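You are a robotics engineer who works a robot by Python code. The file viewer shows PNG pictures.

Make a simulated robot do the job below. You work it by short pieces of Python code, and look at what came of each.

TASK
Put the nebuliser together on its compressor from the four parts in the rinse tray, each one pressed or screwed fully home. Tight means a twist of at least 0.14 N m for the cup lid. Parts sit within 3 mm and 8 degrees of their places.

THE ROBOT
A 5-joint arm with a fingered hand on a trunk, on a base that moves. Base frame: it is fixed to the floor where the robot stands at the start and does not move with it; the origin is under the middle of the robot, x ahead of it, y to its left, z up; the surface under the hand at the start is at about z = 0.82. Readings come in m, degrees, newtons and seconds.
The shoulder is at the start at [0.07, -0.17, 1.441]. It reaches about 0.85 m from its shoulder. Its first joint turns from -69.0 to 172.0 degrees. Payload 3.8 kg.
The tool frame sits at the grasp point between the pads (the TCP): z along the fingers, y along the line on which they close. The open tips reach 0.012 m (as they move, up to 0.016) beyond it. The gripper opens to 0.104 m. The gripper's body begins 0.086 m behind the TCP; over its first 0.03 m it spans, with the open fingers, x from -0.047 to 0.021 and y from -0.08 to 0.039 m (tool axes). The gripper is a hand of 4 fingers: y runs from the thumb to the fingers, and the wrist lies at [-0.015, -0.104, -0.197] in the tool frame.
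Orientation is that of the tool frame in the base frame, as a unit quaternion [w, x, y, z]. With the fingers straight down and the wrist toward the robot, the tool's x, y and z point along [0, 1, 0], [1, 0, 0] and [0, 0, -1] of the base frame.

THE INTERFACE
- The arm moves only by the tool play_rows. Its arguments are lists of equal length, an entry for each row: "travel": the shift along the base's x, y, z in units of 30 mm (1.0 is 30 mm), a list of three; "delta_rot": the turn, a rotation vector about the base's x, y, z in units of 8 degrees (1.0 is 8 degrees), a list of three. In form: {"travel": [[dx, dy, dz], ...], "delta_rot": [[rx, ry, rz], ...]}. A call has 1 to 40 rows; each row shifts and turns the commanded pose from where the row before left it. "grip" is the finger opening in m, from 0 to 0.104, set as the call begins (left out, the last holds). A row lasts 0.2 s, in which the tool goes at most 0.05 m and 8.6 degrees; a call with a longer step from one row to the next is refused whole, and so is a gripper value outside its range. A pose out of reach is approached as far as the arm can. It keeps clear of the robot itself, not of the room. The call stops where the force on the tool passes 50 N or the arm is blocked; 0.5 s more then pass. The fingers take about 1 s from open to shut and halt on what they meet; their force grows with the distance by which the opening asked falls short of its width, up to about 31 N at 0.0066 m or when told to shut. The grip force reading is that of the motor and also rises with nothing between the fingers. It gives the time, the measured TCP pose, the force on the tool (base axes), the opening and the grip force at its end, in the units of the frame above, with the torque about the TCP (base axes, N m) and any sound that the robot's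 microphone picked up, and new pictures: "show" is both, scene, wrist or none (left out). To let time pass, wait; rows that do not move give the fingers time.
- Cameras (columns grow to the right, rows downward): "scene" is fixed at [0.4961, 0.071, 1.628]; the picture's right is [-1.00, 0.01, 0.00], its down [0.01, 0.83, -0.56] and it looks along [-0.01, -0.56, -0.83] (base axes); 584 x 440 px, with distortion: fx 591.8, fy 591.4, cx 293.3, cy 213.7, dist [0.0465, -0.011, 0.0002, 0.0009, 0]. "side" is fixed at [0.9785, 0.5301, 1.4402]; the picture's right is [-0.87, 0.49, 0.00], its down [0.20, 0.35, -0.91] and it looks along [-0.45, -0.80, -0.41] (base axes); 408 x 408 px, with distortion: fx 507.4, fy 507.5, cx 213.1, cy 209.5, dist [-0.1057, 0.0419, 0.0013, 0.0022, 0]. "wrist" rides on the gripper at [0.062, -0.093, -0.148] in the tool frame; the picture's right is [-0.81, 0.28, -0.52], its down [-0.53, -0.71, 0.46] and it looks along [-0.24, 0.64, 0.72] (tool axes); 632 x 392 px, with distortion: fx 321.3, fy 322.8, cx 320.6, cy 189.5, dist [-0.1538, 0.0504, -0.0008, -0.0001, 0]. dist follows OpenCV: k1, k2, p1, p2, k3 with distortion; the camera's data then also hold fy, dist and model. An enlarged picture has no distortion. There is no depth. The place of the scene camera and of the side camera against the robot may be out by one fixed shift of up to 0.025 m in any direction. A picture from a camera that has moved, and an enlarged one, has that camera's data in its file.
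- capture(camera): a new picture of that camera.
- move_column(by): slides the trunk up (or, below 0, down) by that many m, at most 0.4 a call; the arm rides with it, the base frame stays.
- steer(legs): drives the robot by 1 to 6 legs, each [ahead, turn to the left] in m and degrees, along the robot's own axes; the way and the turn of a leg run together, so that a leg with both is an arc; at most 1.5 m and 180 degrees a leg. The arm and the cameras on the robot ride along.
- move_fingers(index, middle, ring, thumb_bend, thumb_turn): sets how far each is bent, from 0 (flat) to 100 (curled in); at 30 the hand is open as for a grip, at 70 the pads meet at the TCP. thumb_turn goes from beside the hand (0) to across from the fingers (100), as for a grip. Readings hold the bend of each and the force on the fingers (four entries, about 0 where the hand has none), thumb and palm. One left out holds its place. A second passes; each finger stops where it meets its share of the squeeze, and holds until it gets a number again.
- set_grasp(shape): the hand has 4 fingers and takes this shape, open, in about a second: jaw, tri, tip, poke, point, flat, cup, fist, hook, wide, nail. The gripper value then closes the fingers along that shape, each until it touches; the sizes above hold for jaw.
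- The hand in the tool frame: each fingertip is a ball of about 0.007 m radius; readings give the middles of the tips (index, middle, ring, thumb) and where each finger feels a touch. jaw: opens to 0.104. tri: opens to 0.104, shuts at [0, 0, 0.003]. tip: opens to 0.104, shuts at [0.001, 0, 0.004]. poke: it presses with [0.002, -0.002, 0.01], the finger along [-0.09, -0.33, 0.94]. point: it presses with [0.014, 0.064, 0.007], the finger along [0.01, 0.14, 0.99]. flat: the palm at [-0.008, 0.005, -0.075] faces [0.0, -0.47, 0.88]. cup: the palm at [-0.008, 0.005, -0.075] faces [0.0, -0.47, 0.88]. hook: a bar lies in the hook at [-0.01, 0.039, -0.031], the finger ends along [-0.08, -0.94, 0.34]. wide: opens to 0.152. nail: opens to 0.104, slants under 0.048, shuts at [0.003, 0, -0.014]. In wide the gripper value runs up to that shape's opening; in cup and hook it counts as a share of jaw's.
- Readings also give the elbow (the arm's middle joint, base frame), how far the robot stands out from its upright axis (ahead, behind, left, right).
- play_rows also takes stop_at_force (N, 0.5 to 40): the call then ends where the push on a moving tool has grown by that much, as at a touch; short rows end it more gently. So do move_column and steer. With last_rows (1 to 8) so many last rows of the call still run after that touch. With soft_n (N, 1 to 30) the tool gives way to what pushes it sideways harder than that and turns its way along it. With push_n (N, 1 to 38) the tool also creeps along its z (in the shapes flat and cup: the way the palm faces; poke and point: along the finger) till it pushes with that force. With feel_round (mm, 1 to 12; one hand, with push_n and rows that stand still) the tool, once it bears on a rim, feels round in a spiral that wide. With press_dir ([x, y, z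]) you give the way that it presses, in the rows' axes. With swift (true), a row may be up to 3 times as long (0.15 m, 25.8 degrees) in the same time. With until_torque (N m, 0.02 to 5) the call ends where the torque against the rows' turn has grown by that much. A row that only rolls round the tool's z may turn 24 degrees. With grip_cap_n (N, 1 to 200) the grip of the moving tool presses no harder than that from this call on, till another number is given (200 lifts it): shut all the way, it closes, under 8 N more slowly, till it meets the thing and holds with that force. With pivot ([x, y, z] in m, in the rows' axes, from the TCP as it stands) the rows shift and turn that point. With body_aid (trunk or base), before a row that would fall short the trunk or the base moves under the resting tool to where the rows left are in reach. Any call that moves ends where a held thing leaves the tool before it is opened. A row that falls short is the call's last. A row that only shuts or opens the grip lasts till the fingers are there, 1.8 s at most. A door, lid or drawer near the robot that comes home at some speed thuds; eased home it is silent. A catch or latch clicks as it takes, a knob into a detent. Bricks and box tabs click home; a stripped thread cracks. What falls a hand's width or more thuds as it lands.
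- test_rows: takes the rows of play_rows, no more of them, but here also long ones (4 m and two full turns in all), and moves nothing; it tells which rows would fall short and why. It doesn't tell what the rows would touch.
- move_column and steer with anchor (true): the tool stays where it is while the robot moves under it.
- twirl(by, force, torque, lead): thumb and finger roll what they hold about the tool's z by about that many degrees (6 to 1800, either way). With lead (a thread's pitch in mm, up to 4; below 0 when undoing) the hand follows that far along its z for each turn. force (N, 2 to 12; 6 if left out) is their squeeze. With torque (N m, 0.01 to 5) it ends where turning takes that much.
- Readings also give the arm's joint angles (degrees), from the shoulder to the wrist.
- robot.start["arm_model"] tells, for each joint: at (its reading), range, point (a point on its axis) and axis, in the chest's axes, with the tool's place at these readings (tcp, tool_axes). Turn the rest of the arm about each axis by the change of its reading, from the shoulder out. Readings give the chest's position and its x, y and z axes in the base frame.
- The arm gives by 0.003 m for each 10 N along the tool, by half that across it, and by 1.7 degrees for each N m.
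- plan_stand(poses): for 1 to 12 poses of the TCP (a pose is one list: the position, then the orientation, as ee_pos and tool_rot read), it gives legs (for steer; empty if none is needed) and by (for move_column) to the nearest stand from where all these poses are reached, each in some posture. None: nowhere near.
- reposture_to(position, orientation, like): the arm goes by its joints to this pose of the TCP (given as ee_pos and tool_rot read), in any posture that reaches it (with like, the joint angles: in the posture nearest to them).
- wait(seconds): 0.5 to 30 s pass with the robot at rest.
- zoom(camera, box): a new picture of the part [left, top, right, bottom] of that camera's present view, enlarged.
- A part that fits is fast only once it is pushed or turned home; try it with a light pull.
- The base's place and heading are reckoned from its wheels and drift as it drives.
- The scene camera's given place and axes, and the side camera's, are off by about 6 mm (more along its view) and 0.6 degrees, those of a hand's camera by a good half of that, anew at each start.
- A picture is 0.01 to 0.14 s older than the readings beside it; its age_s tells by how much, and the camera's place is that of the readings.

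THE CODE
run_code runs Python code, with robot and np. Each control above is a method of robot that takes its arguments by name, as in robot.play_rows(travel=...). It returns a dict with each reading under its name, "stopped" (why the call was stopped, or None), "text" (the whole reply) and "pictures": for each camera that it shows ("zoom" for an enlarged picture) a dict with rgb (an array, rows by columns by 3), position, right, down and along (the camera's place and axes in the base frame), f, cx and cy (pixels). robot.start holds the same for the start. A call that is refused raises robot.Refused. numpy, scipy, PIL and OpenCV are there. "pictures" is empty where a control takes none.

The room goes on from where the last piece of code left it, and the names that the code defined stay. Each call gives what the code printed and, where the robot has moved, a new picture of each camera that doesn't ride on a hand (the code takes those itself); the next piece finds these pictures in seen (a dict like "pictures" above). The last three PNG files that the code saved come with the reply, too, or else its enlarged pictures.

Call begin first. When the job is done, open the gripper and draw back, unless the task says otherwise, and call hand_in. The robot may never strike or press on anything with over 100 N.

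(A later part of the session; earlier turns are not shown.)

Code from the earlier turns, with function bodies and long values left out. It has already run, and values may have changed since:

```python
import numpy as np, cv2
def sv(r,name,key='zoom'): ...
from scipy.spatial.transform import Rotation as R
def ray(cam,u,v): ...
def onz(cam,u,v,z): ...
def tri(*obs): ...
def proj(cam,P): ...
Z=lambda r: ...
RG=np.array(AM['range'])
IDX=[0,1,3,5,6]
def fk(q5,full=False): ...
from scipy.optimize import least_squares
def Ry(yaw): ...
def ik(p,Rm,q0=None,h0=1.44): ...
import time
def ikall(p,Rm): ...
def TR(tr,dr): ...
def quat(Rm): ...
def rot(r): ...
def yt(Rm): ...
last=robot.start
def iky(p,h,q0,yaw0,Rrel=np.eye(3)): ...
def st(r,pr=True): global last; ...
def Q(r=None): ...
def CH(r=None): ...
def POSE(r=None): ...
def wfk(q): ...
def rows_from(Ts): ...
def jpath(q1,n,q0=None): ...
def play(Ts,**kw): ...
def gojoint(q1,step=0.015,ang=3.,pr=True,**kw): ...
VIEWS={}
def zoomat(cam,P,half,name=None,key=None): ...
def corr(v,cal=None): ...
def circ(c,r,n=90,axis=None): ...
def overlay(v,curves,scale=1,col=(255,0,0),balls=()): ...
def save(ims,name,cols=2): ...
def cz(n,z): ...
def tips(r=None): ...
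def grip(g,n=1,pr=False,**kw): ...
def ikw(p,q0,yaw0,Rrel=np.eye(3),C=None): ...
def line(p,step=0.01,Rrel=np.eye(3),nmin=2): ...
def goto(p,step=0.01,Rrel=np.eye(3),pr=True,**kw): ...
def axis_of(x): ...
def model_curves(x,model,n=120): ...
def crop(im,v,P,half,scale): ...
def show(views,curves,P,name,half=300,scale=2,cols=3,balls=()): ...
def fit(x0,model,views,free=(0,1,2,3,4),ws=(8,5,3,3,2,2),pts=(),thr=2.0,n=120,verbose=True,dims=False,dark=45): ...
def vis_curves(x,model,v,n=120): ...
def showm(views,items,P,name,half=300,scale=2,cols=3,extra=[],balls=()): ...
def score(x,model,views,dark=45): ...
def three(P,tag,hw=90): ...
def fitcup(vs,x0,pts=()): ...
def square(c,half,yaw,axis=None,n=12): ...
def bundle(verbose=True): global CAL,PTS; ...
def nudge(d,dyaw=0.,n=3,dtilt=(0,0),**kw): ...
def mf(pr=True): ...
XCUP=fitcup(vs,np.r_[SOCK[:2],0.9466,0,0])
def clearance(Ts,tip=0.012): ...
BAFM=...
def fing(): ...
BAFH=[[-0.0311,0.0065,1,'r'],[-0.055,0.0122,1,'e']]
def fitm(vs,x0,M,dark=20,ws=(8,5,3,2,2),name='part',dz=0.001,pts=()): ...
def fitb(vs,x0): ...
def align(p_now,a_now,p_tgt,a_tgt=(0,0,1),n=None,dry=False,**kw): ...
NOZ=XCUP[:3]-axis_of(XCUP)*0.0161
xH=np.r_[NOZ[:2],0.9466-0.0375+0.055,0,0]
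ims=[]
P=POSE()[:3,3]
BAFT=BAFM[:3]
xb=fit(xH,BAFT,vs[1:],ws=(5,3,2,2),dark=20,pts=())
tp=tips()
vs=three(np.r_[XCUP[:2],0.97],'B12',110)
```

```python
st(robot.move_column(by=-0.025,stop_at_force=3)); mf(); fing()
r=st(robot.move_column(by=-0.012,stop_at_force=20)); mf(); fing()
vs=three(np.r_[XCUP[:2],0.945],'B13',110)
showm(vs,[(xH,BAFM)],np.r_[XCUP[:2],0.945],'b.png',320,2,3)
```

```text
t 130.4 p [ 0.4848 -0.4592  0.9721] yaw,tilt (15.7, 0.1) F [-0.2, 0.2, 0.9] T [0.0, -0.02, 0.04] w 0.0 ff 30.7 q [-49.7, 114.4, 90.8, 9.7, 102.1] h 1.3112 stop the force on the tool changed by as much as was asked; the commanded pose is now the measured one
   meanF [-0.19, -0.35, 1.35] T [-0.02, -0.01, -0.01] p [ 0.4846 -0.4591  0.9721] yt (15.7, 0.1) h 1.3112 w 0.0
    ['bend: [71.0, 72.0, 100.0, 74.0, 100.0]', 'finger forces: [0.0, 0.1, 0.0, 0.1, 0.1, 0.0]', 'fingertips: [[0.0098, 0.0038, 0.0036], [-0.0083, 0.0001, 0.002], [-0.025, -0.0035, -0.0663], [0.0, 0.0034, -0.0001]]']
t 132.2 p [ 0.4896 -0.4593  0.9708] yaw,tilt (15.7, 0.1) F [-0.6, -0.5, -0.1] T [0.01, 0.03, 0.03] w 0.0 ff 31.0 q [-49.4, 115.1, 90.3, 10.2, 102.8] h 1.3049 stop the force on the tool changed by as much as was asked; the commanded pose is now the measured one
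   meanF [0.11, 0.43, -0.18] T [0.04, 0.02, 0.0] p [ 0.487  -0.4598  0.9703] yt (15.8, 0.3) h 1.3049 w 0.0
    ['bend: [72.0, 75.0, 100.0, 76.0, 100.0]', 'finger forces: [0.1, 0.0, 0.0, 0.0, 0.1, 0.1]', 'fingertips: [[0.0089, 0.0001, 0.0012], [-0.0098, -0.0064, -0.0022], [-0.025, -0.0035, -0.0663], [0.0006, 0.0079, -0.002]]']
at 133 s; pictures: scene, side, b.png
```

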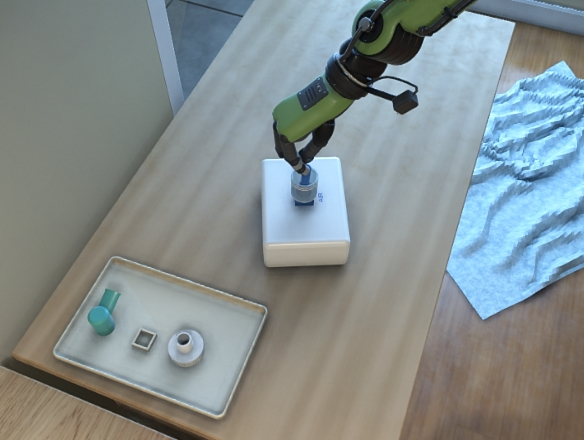

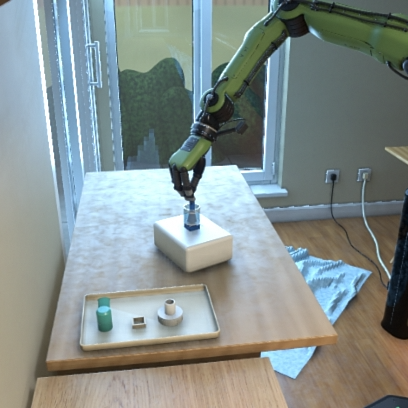

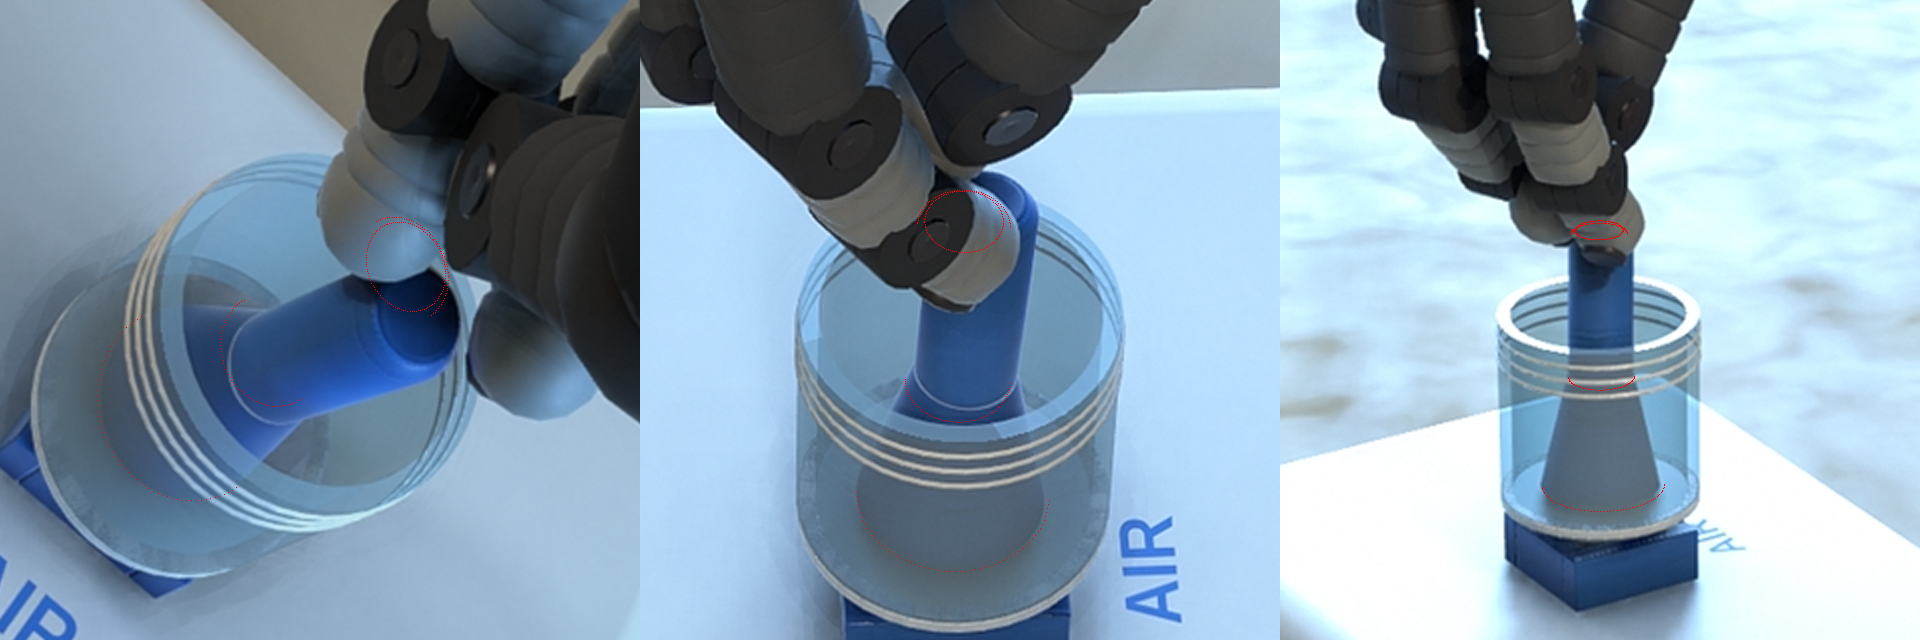

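```python
st(robot.move_column(by=0.06))
r=st(robot.set_grasp(shape='poke')); fing()
vs=three(np.r_[XCUP[:2],0.965],'B14',110)
xb=fit(xH,BAFT,vs[1:],ws=(5,3,2,2),dark=20)
showm(vs,[(xH,BAFM)],np.r_[XCUP[:2],0.965],'b.png',380,2,3)
print(tips())
```

```text
t 134.0 p [ 0.4873 -0.4612  1.0304] yaw,tilt (15.8, 0.4) F [0.4, -0.8, 1.1] T [-0.04, 0.0, -0.05] w 0.0 ff 31.0 q [-49.4, 114.7, 90.4, 10.1, 102.4] h 1.3652 stop None
t 135.6 p [ 0.4865 -0.4596  1.0295] yaw,tilt (15.8, 0.3) F [-0.2, 0.1, 0.6] T [0.0, 0.02, -0.01] w 0.0 ff 0.0 q [-49.4, 114.8, 90.5, 9.9, 102.4] h 1.3652 stop None
    ['bend: [69.0, 91.0, 94.0, 100.0, 92.0]', 'finger forces: [0.1, 0.0, 0.0, 0.0, 0.1, 0.0]', 'fingertips: [[0.0024, 0.0031, 0.0039], [-0.0104, -0.0017, -0.0443], [-0.0244, -0.0069, -0.0533], [0.0119, 0.0012, -0.0368]]']
fit [ 0.4846 -0.4583  0.9634] tilt deg [-0.02  0.71] n 401 med 0.47
[[ 0.4888 -0.4564  1.0256]
 [ 0.4875 -0.47    1.0738]
 [ 0.4863 -0.4849  1.0828]
 [ 0.4842 -0.4478  1.0663]]
at 136 s; pictures: scene, side
```

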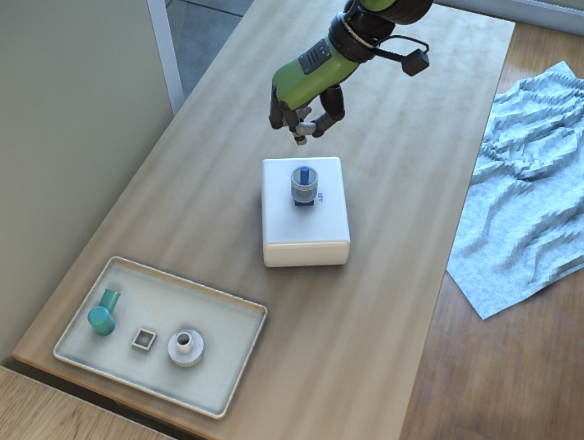

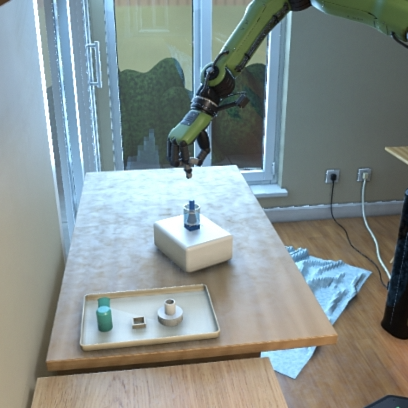

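```python
tp=tips()[0]
align(tp,[0,0,1],np.r_[0.4832,-0.4586,tp[2]])
st(robot.move_column(by=-0.045))
print(tips()[0])
vs=three(np.r_[XCUP[:2],0.965],'B15',110)
showm(vs,[(xb,BAFT)],np.r_[XCUP[:2],0.965],'b.png',320,2,3,extra=[np.linspace(np.r_[xb[:2],0.96],np.r_[xb[:2],1.0],21)],balls=[(tips()[0],0.007)])
```

```text
align dq [ 0.3 -1.  -1.4  3.8 -4.1] dTCP [-0.0054 -0.0022  0.    ] yt (19.8, 0.3) res 0.0
t 136.7 p [ 0.4825 -0.4628  1.03  ] yaw,tilt (19.9, 0.4) F [-0.2, 0.7, 0.4] T [-0.02, 0.04, 0.01] w 0.0 ff 0.0 q [-49.1, 113.8, 89.1, 13.9, 98.2] h 1.3652 stop None
t 137.9 p [ 0.4839 -0.462   0.9871] yaw,tilt (20.0, 0.3) F [1.1, -0.1, -0.1] T [0.0, -0.01, 0.01] w 0.0 ff 0.1 q [-49.2, 113.9, 89.0, 13.9, 98.4] h 1.3189 stop None
[ 0.4827 -0.4597  0.9839]
at 138 s; pictures: scene, side, b.png
```

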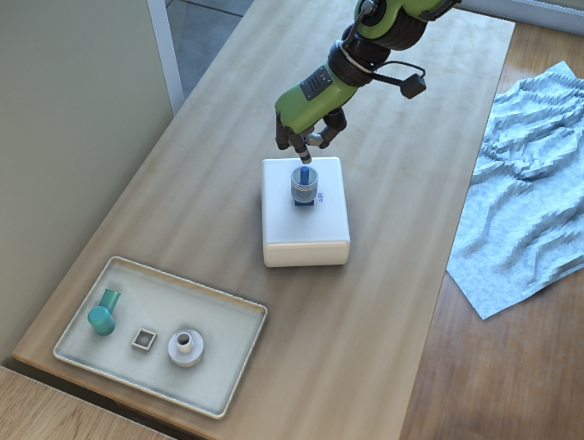

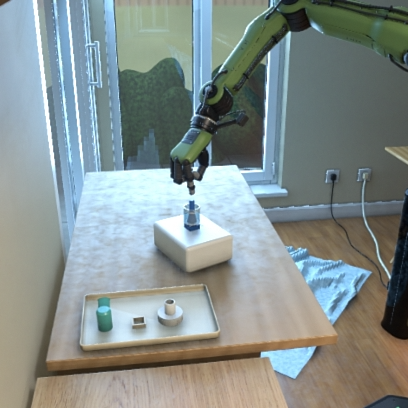

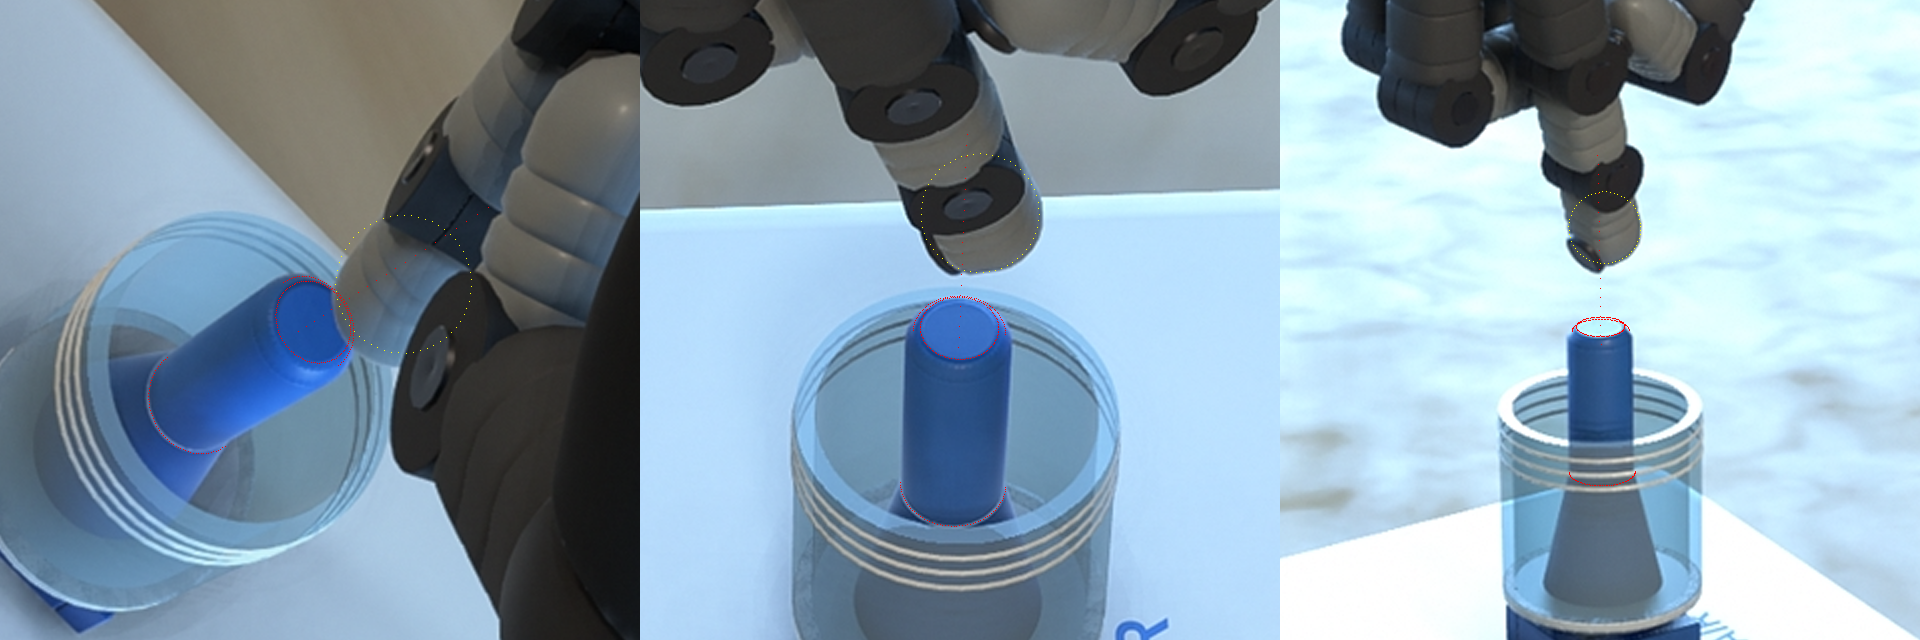

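```python
st(robot.move_column(by=-0.02,stop_at_force=3)); mf()
r=st(robot.move_column(by=-0.014,stop_at_force=20)); mf(); fing()
vs=three(np.r_[XCUP[:2],0.945],'B16',110)
showm(vs,[(xH,BAFM)],np.r_[XCUP[:2],0.945],'a.png',320,2,3)
st(robot.move_column(by=0.06))
vs=three(np.r_[XCUP[:2],0.945],'B17',110)
xb=fit(xH,BAFT,vs[1:],ws=(5,3,2,2),dark=20)
showm(vs,[(xH,BAFM)],np.r_[XCUP[:2],0.945],'b.png',320,2,3)
```

```text
t 139.5 p [ 0.4837 -0.4623  0.974 ] yaw,tilt (19.8, 0.3) F [-0.7, 1.0, 1.0] T [0.01, 0.02, 0.01] w 0.0 ff 0.0 q [-49.2, 113.8, 89.0, 13.9, 98.3] h 1.3079 stop the force on the tool changed by as much as was asked; the commanded pose is now the measured one
   meanF [-0.5, -0.02, 2.37] T [0.0, 0.02, 0.04] p [ 0.4826 -0.4621  0.9742] yt (20.0, 0.3) h 1.3078 w 0.0
t 141.3 p [ 0.4873 -0.4634  0.9738] yaw,tilt (19.8, 0.8) F [-1.3, -0.4, 5.3] T [0.03, 0.02, 0.01] w 0.0 ff 0.1 q [-48.5, 114.3, 88.7, 14.2, 98.8] h 1.3002 stop the force on the tool changed by as much as was asked; the commanded pose is now the measured one
   meanF [-1.33, -0.4, 7.49] T [0.04, 0.0, 0.03] p [ 0.4882 -0.4632  0.9756] yt (19.8, 0.9) h 1.3 w 0.0
    ['bend: [71.0, 93.0, 95.0, 100.0, 100.0]', 'finger forces: [7.2, 0.1, 0.0, 0.1, 0.0, 0.0]', 'fingertips: [[0.0019, 0.0002, 0.0024], [-0.0088, -0.0034, -0.0469], [-0.0243, -0.0073, -0.055], [0.0066, -0.0034, -0.0409]]', 'touch: [[0.0045, 0.0031, 0.0107], -, -, -]']
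t 143.2 p [ 0.4864 -0.4628  1.0309] yaw,tilt (19.8, 0.5) F [-0.2, 0.0, -0.5] T [-0.01, 0.01, 0.0] w 0.0 ff 0.2 q [-48.8, 114.1, 88.9, 13.8, 98.5] h 1.3625 stop None
fit [ 0.4847 -0.4587  0.9633] tilt deg [-0.04  0.72] n 396 med 0.49
at 143 s; pictures: scene, side, a.png, b.png
```

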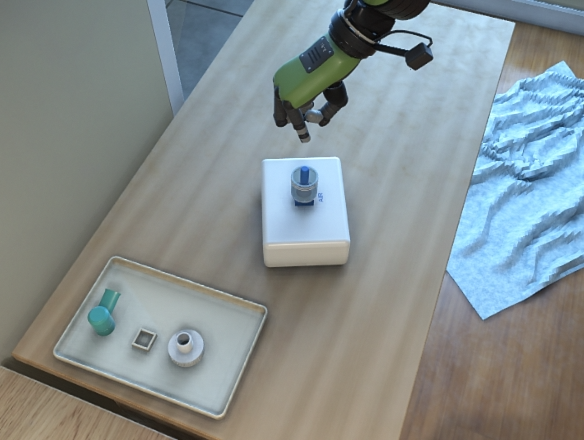

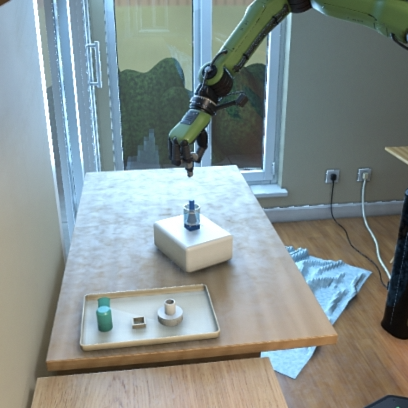

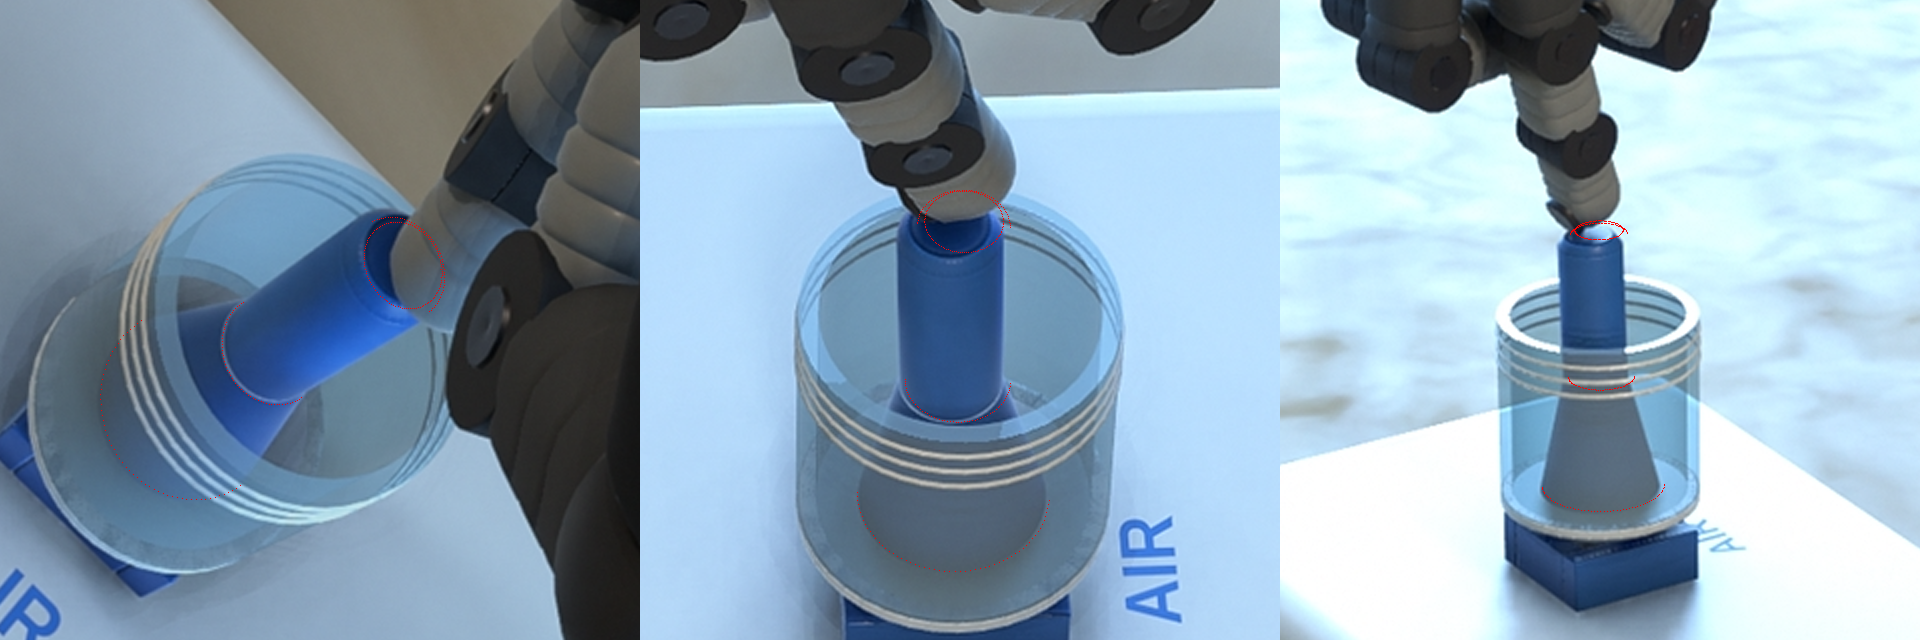

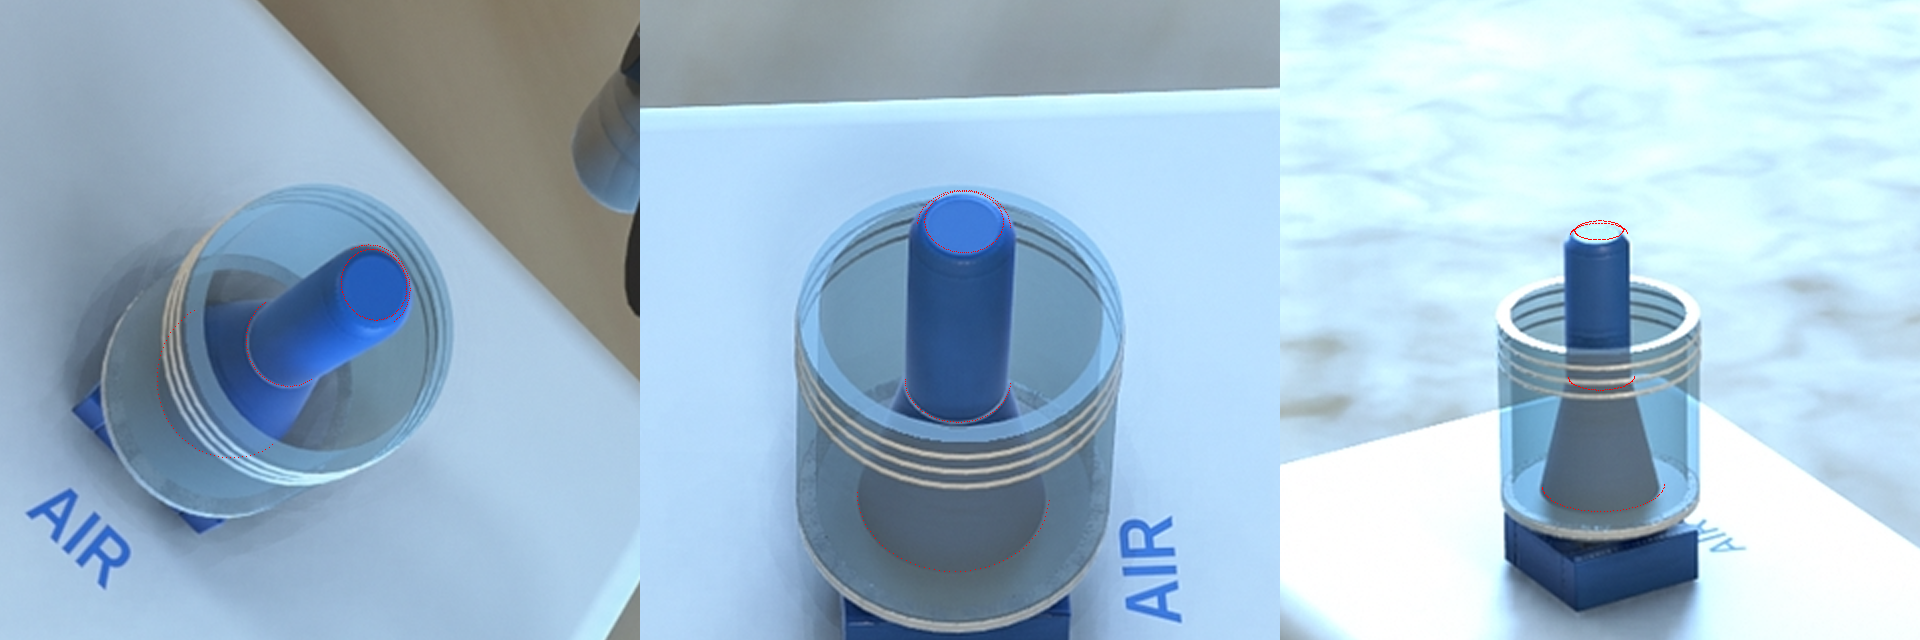

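```python
def turn_path(p,h,yaws,q0,C=None):
    """hold the TCP at p, set yaw, let the tilt take up the rest"""
    out=[];q=np.array(q0,float)
    for y in yaws:
        def res(x):
            T=fk(x); T[2,3]+=h
            if C is not None: T=C@T
            rv=R.from_matrix(T[:3,:3]@Ry(y).T).as_rotvec()
            return np.r_[(T[:3,3]-p)*100,rv[2]*10,rv[:2]]
        s=least_squares(res,np.clip(q,RG[IDX,0]+.1,RG[IDX,1]-.1),bounds=(RG[IDX,0],RG[IDX,1]),x_scale=30); q=s.x; out.append((q.copy(),np.degrees(np.linalg.norm(s.fun[4:]))))
    return out
t=time.time()
for hd,fw in ((0,0),(6,0),(10,0),(13,0),(16,0),(0,0.1),(0,0.14)):
    p=R.from_euler('z',-hd,degrees=True).apply([XCUP[0]-fw,XCUP[1],0.955]); q=np.array([-50,110,92,5,103.]); hs=[]
    for y in range(-30,61,10):
        x,e=ik(p,Ry(y),q,1.3); hs.append(round(x[5],3) if e<1e-3 else None)
    print(hd,fw,p,hs)
print(time.time()-t)
p=np.r_[XCUP[:2],0.955]; x,e=ik(p,Ry(10),np.array([-50,110,92,5,103.]),1.3)
print([round(t,1) for q,t in turn_path(p,x[5],range(30,-11,-5),x[:5])])
p=R.from_euler('z',-13,degrees=True).apply(p); x,e=ik(p,Ry(10),np.array([-50,110,92,5,103.]),1.3)
print([round(t,1) for q,t in turn_path(p,x[5],range(40,-31,-5),x[:5])])
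```

```text
0 0 [ 0.4845 -0.4586  0.955 ] [None, np.float64(1.347), np.float64(1.326), np.float64(1.312), np.float64(1.301), np.float64(1.288), np.float64(1.271), np.float64(1.251), np.float64(1.226), np.float64(1.196)]
6 0 [ 0.4339 -0.5067  0.955 ] [np.float64(1.378), np.float64(1.363), np.float64(1.355), np.float64(1.349), np.float64(1.341), np.float64(1.33), np.float64(1.316), np.float64(1.299), np.float64(1.279), np.float64(1.258)]
10 0 [ 0.3975 -0.5357  0.955 ] [np.float64(1.386), np.float64(1.381), np.float64(1.378), np.float64(1.373), np.float64(1.365), np.float64(1.354), np.float64(1.339), np.float64(1.322), np.float64(1.304), np.float64(1.285)]
13 0 [ 0.369  -0.5558  0.955 ] [np.float64(1.398), np.float64(1.398), np.float64(1.396), np.float64(1.391), np.float64(1.382), np.float64(1.369), np.float64(1.354), np.float64(1.337), np.float64(1.318), np.float64(1.3)]
16 0 [ 0.3394 -0.5743  0.955 ] [np.float64(1.414), np.float64(1.416), np.float64(1.414), np.float64(1.407), np.float64(1.396), np.float64(1.383), np.float64(1.366), np.float64(1.349), np.float64(1.33), np.float64(1.312)]
0 0.1 [ 0.3845 -0.4586  0.955 ] [np.float64(1.384), np.float64(1.381), np.float64(1.383), np.float64(1.385), np.float64(1.384), np.float64(1.379), np.float64(1.372), np.float64(1.362), np.float64(1.351), np.float64(1.339)]
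0 0.14 [ 0.3445 -0.4586  0.955 ] [np.float64(1.396), np.float64(1.405), np.float64(1.412), np.float64(1.415), np.float64(1.414), np.float64(1.409), np.float64(1.402), np.float64(1.393), np.float64(1.383), np.float64(1.373)]
2.465669870376587
[np.float64(8.3), np.float64(6.4), np.float64(4.4), np.float64(2.3), np.float64(0.0), np.float64(2.3), np.float64(4.5), np.float64(6.4), np.float64(7.6)]
[np.float64(14.1), np.float64(12.3), np.float64(10.2), np.float64(7.8), np.float64(5.3), np.float64(2.7), np.float64(0.0), np.float64(2.7), np.float64(5.4), np.float64(8.1), np.float64(10.8), np.float64(13.6), np.float64(16.3), np.float64(19.0), np.float64(21.8)]
at 143 s; pictures: none, as the robot has not moved
```

```python
st(robot.move_column(by=0.11))
st(robot.set_grasp(shape='tri'),False)
LID=PTS['lid'].copy()
xl,e=ikw(np.r_[LID[:2],1.10],np.array([25,7,90,-80,10.]),-10); print(xl,e)
cl=clearance(jpath(xl[:5],40)); print(cl)
assert cl[1]>0.99
gojoint(xl[:5],grip=0.062)
st(robot.move_column(by=-0.17))
goto(np.r_[LID[:2],0.89])
LIDM=[[0,0.010,-1,'e'],[0,0.0081,0,'e'],[-0.024,0.0245,-1,'e'],[-0.024,0.0245,1,'e'],[-0.040,0.0245,1,'e']]
vs=three(np.r_[LID[:2],0.85],'L0',110)
xL,LIDM=fit(np.r_[LID,0,0],LIDM,[VIEWS[k] for k in('sL0','dL0','w2lid','s2','d7')],free=(0,1),ws=(3,2,2),dims=True); print(LIDM)
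showm(vs,[(xL,LIDM)],np.r_[LID[:2],0.85],'a.png',320,2,3,balls=[(p,0.007) for p in tips()])
```

```text
t 145.0 p [ 0.487  -0.4631  1.1404] yaw,tilt (19.8, 0.7) F [-0.1, -1.2, -0.4] T [0.02, 0.02, -0.02] w 0.0 ff 0.1 q [-48.7, 114.1, 88.8, 14.0, 98.6] h 1.4699 stop None
[ 32.3019   8.223   83.0944 -79.2358  11.5922 -13.7184] 4.205531024570737e-14
[1.02 1.02]
t 154.6 p [ 0.6479 -0.2385  1.1013] yaw,tilt (-13.8, 0.3) F [-0.2, 1.0, 0.3] T [0.01, 0.03, -0.02] w 0.0629 ff 0.0 q [32.4, 8.3, 82.9, -79.4, 11.6] h 1.4705 stop None
t 157.2 p [ 0.6481 -0.2378  0.9307] yaw,tilt (-13.8, 0.3) F [0.3, -1.1, -0.2] T [-0.03, 0.05, 0.03] w 0.0629 ff 0.0 q [32.4, 8.3, 82.7, -79.1, 11.6] h 1.3011 stop None
t 158.6 p [ 0.648  -0.2377  0.8882] yaw,tilt (-13.1, 0.4) F [-0.2, 0.1, 0.0] T [-0.03, 0.0, -0.02] w 0.0629 ff 0.1 q [30.0, 7.9, 78.0, -71.6, 11.6] h 1.301 stop None
fit [ 0.6488 -0.2375  0.8656] tilt deg [0. 0.] n 1534 med 0.27
[[0.00017, 0.0101, -1, 'e'], [0.00012, 0.00836, 0, 'e'], [-0.02385, 0.02434, -1, 'e'], [-0.02363, 0.02472, 1, 'e'], [-0.04002, 0.02448, 1, 'e']]
at 159 s; pictures: scene, side, a.png
```

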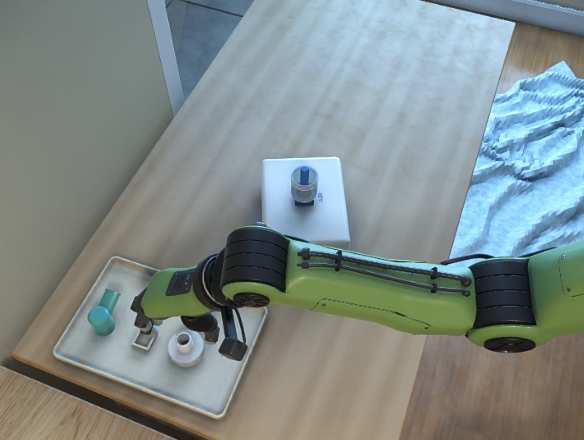

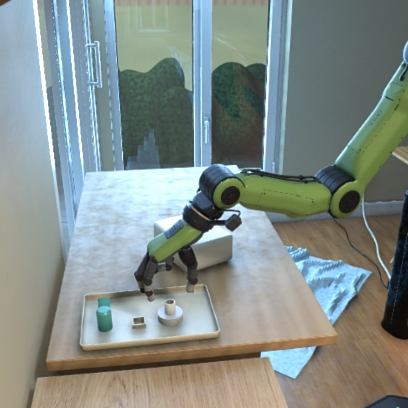

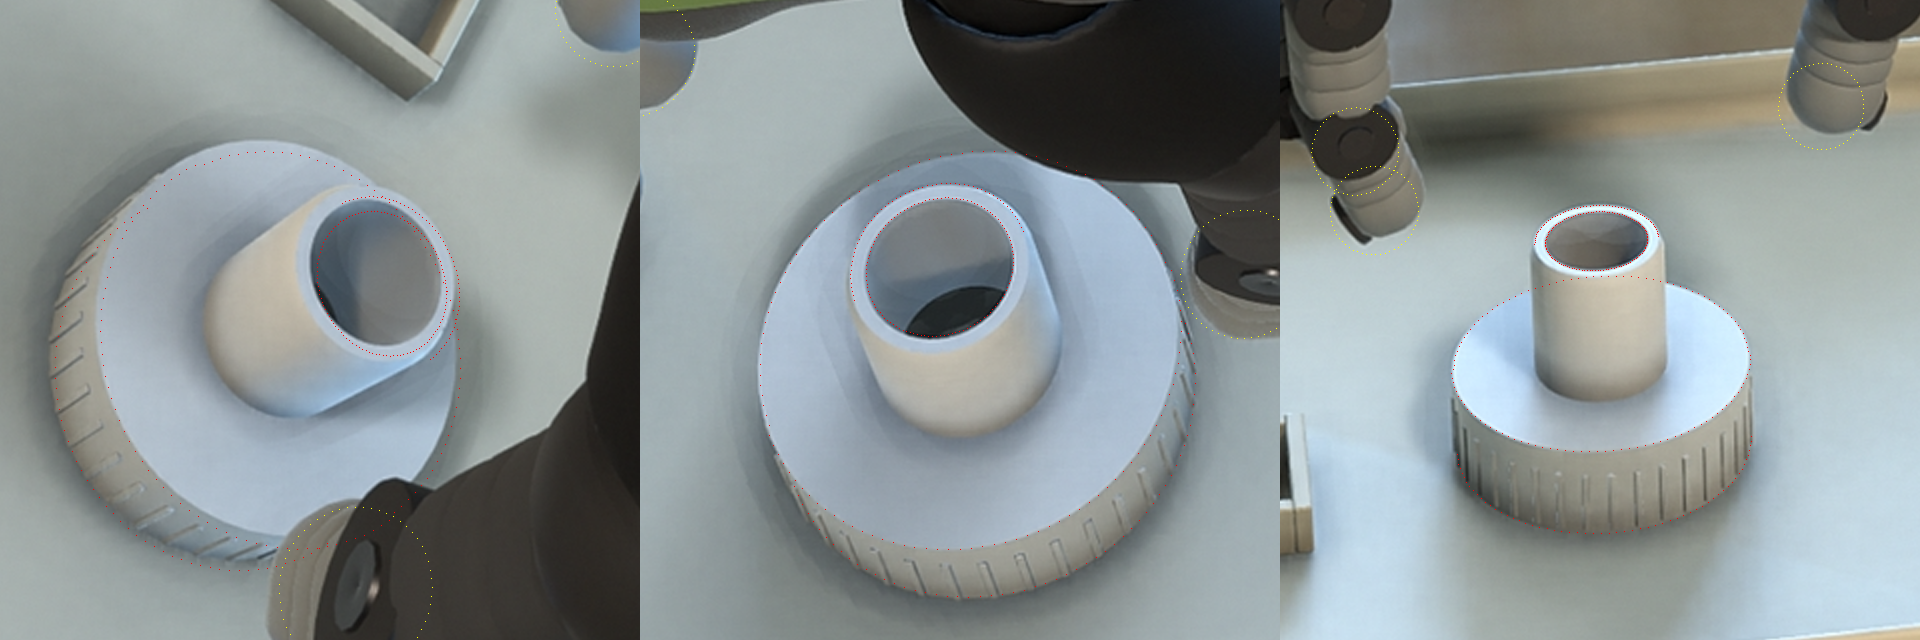

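```python
grip(0.057)
goto(np.r_[xL[:2],0.86],step=0.006)
goto(np.r_[xL[:2],0.8398],step=0.004,stop_at_force=3); mf(); fing()
vs=three(np.r_[LID[:2],0.845],'L1',110)
showm(vs,[(xL,LIDM)],np.r_[LID[:2],0.845],'a.png',320,1.5,3,balls=[(p,0.007) for p in tips()])
if last['stopped'] is None:
    grip(0.0,pr=True,grip_cap_n=6); fing()
    grip(0.0,n=3,pr=True,grip_cap_n=16); fing()
    vs=three(np.r_[LID[:2],0.845],'L2',110)
    showm(vs,[(xL,LIDM)],np.r_[LID[:2],0.845],'b.png',320,2,3)
```

```text
t 161.0 p [ 0.6499 -0.2392  0.8618] yaw,tilt (-12.8, 0.4) F [-0.5, -0.3, 0.0] T [0.01, 0.0, -0.01] w 0.0569 ff 0.0 q [29.7, 7.6, 73.2, -66.9, 11.2] h 1.301 stop None
t 163.1 p [ 0.6479 -0.2363  0.8401] yaw,tilt (-12.2, 0.3) F [-0.5, 0.6, -0.9] T [-0.03, 0.02, 0.04] w 0.0569 ff 0.1 q [28.8, 7.2, 70.1, -62.4, 10.9] h 1.301 stop None
   meanF [0.1, -0.13, 0.55] T [0.05, 0.0, -0.02] p [ 0.6478 -0.2362  0.8399] yt (-12.2, 0.3) h 1.301 w 0.0569
    ['bend: [48.0, 48.0, 95.0, 48.0, 100.0]', 'finger forces: [0.0, 0.0, 0.0, 0.1, 0.0, 0.0]', 'fingertips: [[0.0093, 0.0352, 0.0038], [-0.0086, 0.0351, 0.0041], [-0.0243, -0.0073, -0.055], [0.0003, -0.0366, 0.0028]]']
t 164.7 p [ 0.6477 -0.2362  0.8399] yaw,tilt (-12.2, 0.3) F [-0.3, 0.1, 0.9] T [-0.02, -0.01, 0.02] w 0.0419 ff 6.4 q [28.8, 7.2, 70.1, -62.4, 10.9] h 1.301 stop None
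    ['bend: [54.0, 54.0, 96.0, 53.0, 100.0]', 'finger forces: [2.4, 2.8, 0.0, 0.1, 5.2, 0.1]', 'fingertips: [[0.0089, 0.0268, 0.0043], [-0.0091, 0.0281, 0.0043], [-0.0256, -0.007, -0.0569], [0.0003, -0.0299, 0.0035]]', 'touch: [[0.0078, 0.0211, 0.0038], [-0.0079, 0.0228, 0.0033], -, [-0.0006, -0.0247, 0.0032]]']
t 165.7 p [ 0.6477 -0.2363  0.8398] yaw,tilt (-12.2, 0.3) F [-0.6, 0.2, -0.4] T [0.01, 0.02, 0.0] w 0.0395 ff 15.8 q [28.8, 7.2, 70.1, -62.4, 10.9] h 1.301 stop None
    ['bend: [55.0, 54.0, 100.0, 55.0, 100.0]', 'finger forces: [7.3, 7.5, 0.1, 0.0, 14.9, 0.0]', 'fingertips: [[0.0095, 0.0259, 0.0035], [-0.0089, 0.0279, 0.0042], [-0.0255, -0.0062, -0.0648], [0.0003, -0.0299, 0.0035]]', 'touch: [[0.0072, 0.0229, 0.0033], [-0.0085, 0.0235, 0.0038], -, [-0.0015, -0.0257, 0.0031]]']
at 166 s; pictures: scene, side, a.png, b.png
```

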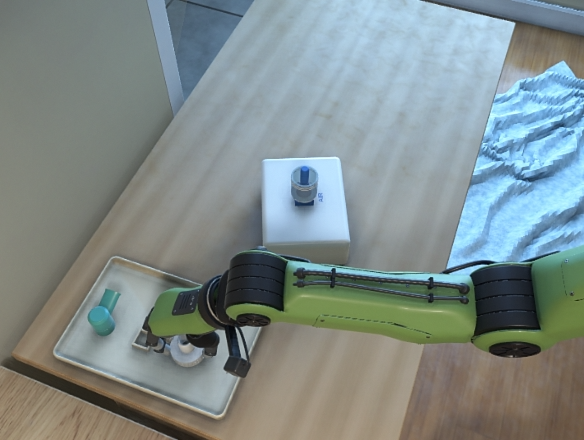

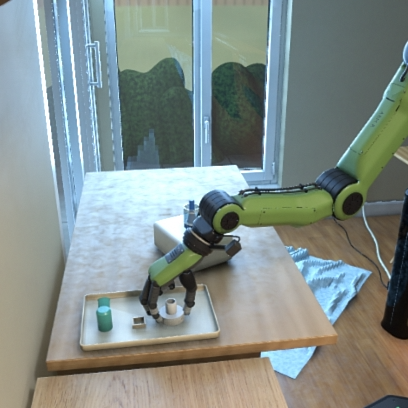

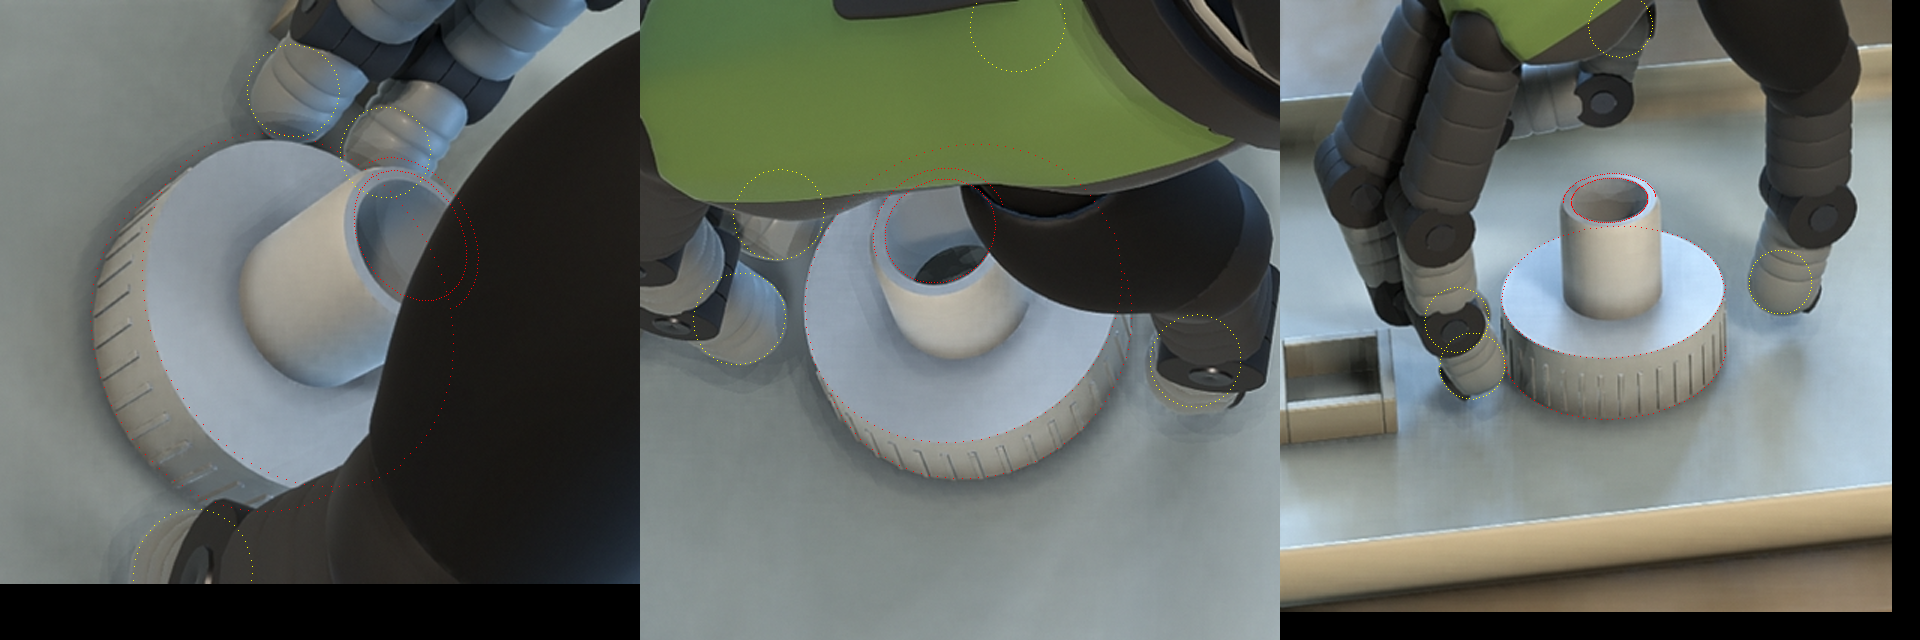

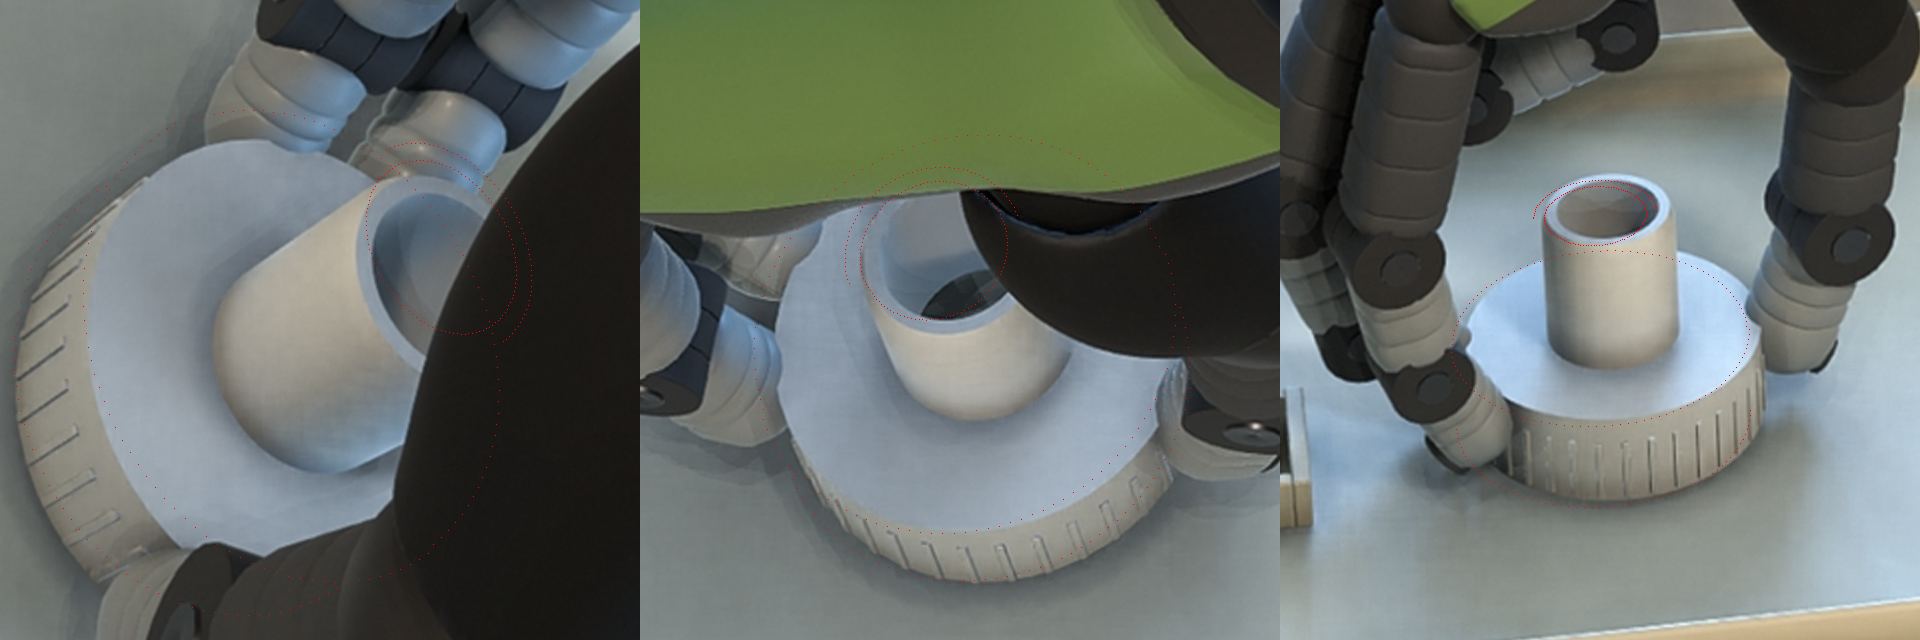

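```python
st(robot.move_column(by=0.03,stop_at_force=6),False)
st(robot.move_column(by=0.14))
goto(POSE()[:3,3]+[0,0,0.10]); fing()
xs,e=ik(np.r_[XCUP[:2],0.95],Ry(12),np.array([-53,113,92,5,103.]),1.3)
cl=clearance(jpath(xs[:5],40),0.02); print(cl); assert cl[1]>0.99
gojoint(xs[:5]); fing()
st(robot.move_column(by=float(0.992-POSE()[2,3])))
P=POSE()[:3,3]
vs=three(np.r_[XCUP[:2],0.975],'L3',110)
xl=fitm(vs[1:],np.r_[P+[0,0,0.0258],0,0],LIDM,dark=45,name='lid')
xl2=fitm(vs[:2],np.r_[P+[0,0,0.0258],0,0],LIDM,dark=45,name='lid')
print('bottom',xl[:3]-axis_of(xl)*0.04,XCUP)
showm(vs,[(xl,LIDM)],np.r_[XCUP[:2],0.985],'a.png',320,1.6,3)
```

```text
t 170.4 p [ 0.648  -0.2353  1.0084] yaw,tilt (-12.2, 0.2) F [-0.7, 0.3, 0.4] T [0.04, -0.01, 0.0] w 0.0395 ff 16.2 q [28.8, 7.3, 70.0, -62.3, 10.9] h 1.4717 stop None
t 173.5 p [ 0.6479 -0.2366  1.1089] yaw,tilt (-13.4, 0.3) F [0.2, -0.4, -0.5] T [0.01, 0.01, 0.01] w 0.0396 ff 15.8 q [32.8, 8.1, 84.0, -80.8, 11.2] h 1.4717 stop None
    ['bend: [56.0, 55.0, 100.0, 55.0, 100.0]', 'finger forces: [8.6, 7.8, 0.1, 0.0, 15.7, 0.1]', 'fingertips: [[0.0092, 0.0257, 0.0037], [-0.0083, 0.0274, 0.0032], [-0.0248, -0.0029, -0.065], [0.0013, -0.0299, 0.003]]', 'touch: [[0.0084, 0.0213, 0.0038], [-0.0065, 0.0222, 0.0036], -, [0.0001, -0.0251, 0.0026]]']
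[1.026 1.026]
t 181.9 p [ 0.4851 -0.4586  1.1285] yaw,tilt (12.0, 0.4) F [-0.8, -0.7, -0.3] T [0.01, 0.05, 0.03] w 0.0394 ff 16.1 q [-49.9, 114.3, 92.3, 5.7, 105.0] h 1.4696 stop None
    ['bend: [56.0, 55.0, 100.0, 55.0, 100.0]', 'finger forces: [8.4, 7.4, 0.1, 0.1, 15.6, 0.0]', 'fingertips: [[0.0082, 0.0256, 0.0035], [-0.0091, 0.0274, 0.0028], [-0.0248, -0.0029, -0.065], [0.0013, -0.0299, 0.003]]', 'touch: [[0.0069, 0.0214, 0.004], [-0.0093, 0.0226, 0.003], -, [0.0001, -0.0254, 0.0031]]']
t 183.8 p [ 0.4864 -0.4602  0.9914] yaw,tilt (11.9, 0.4) F [1.1, 0.2, 0.4] T [0.01, 0.01, -0.03] w 0.0399 ff 16.0 q [-49.9, 114.4, 92.3, 5.7, 105.1] h 1.3336 stop None
lid [ 0.4844 -0.4629  1.017 ] [-0.6 -0.4] [4802, 4576]
lid [ 0.4844 -0.4617  1.0183] [-0.4 -0.1] [1516, 4801]
bottom [ 0.4848 -0.4626  0.977 ] [ 0.4845 -0.4586  0.9465 -0.0004 -0.0073]
at 184 s; pictures: scene, side, a.png
```

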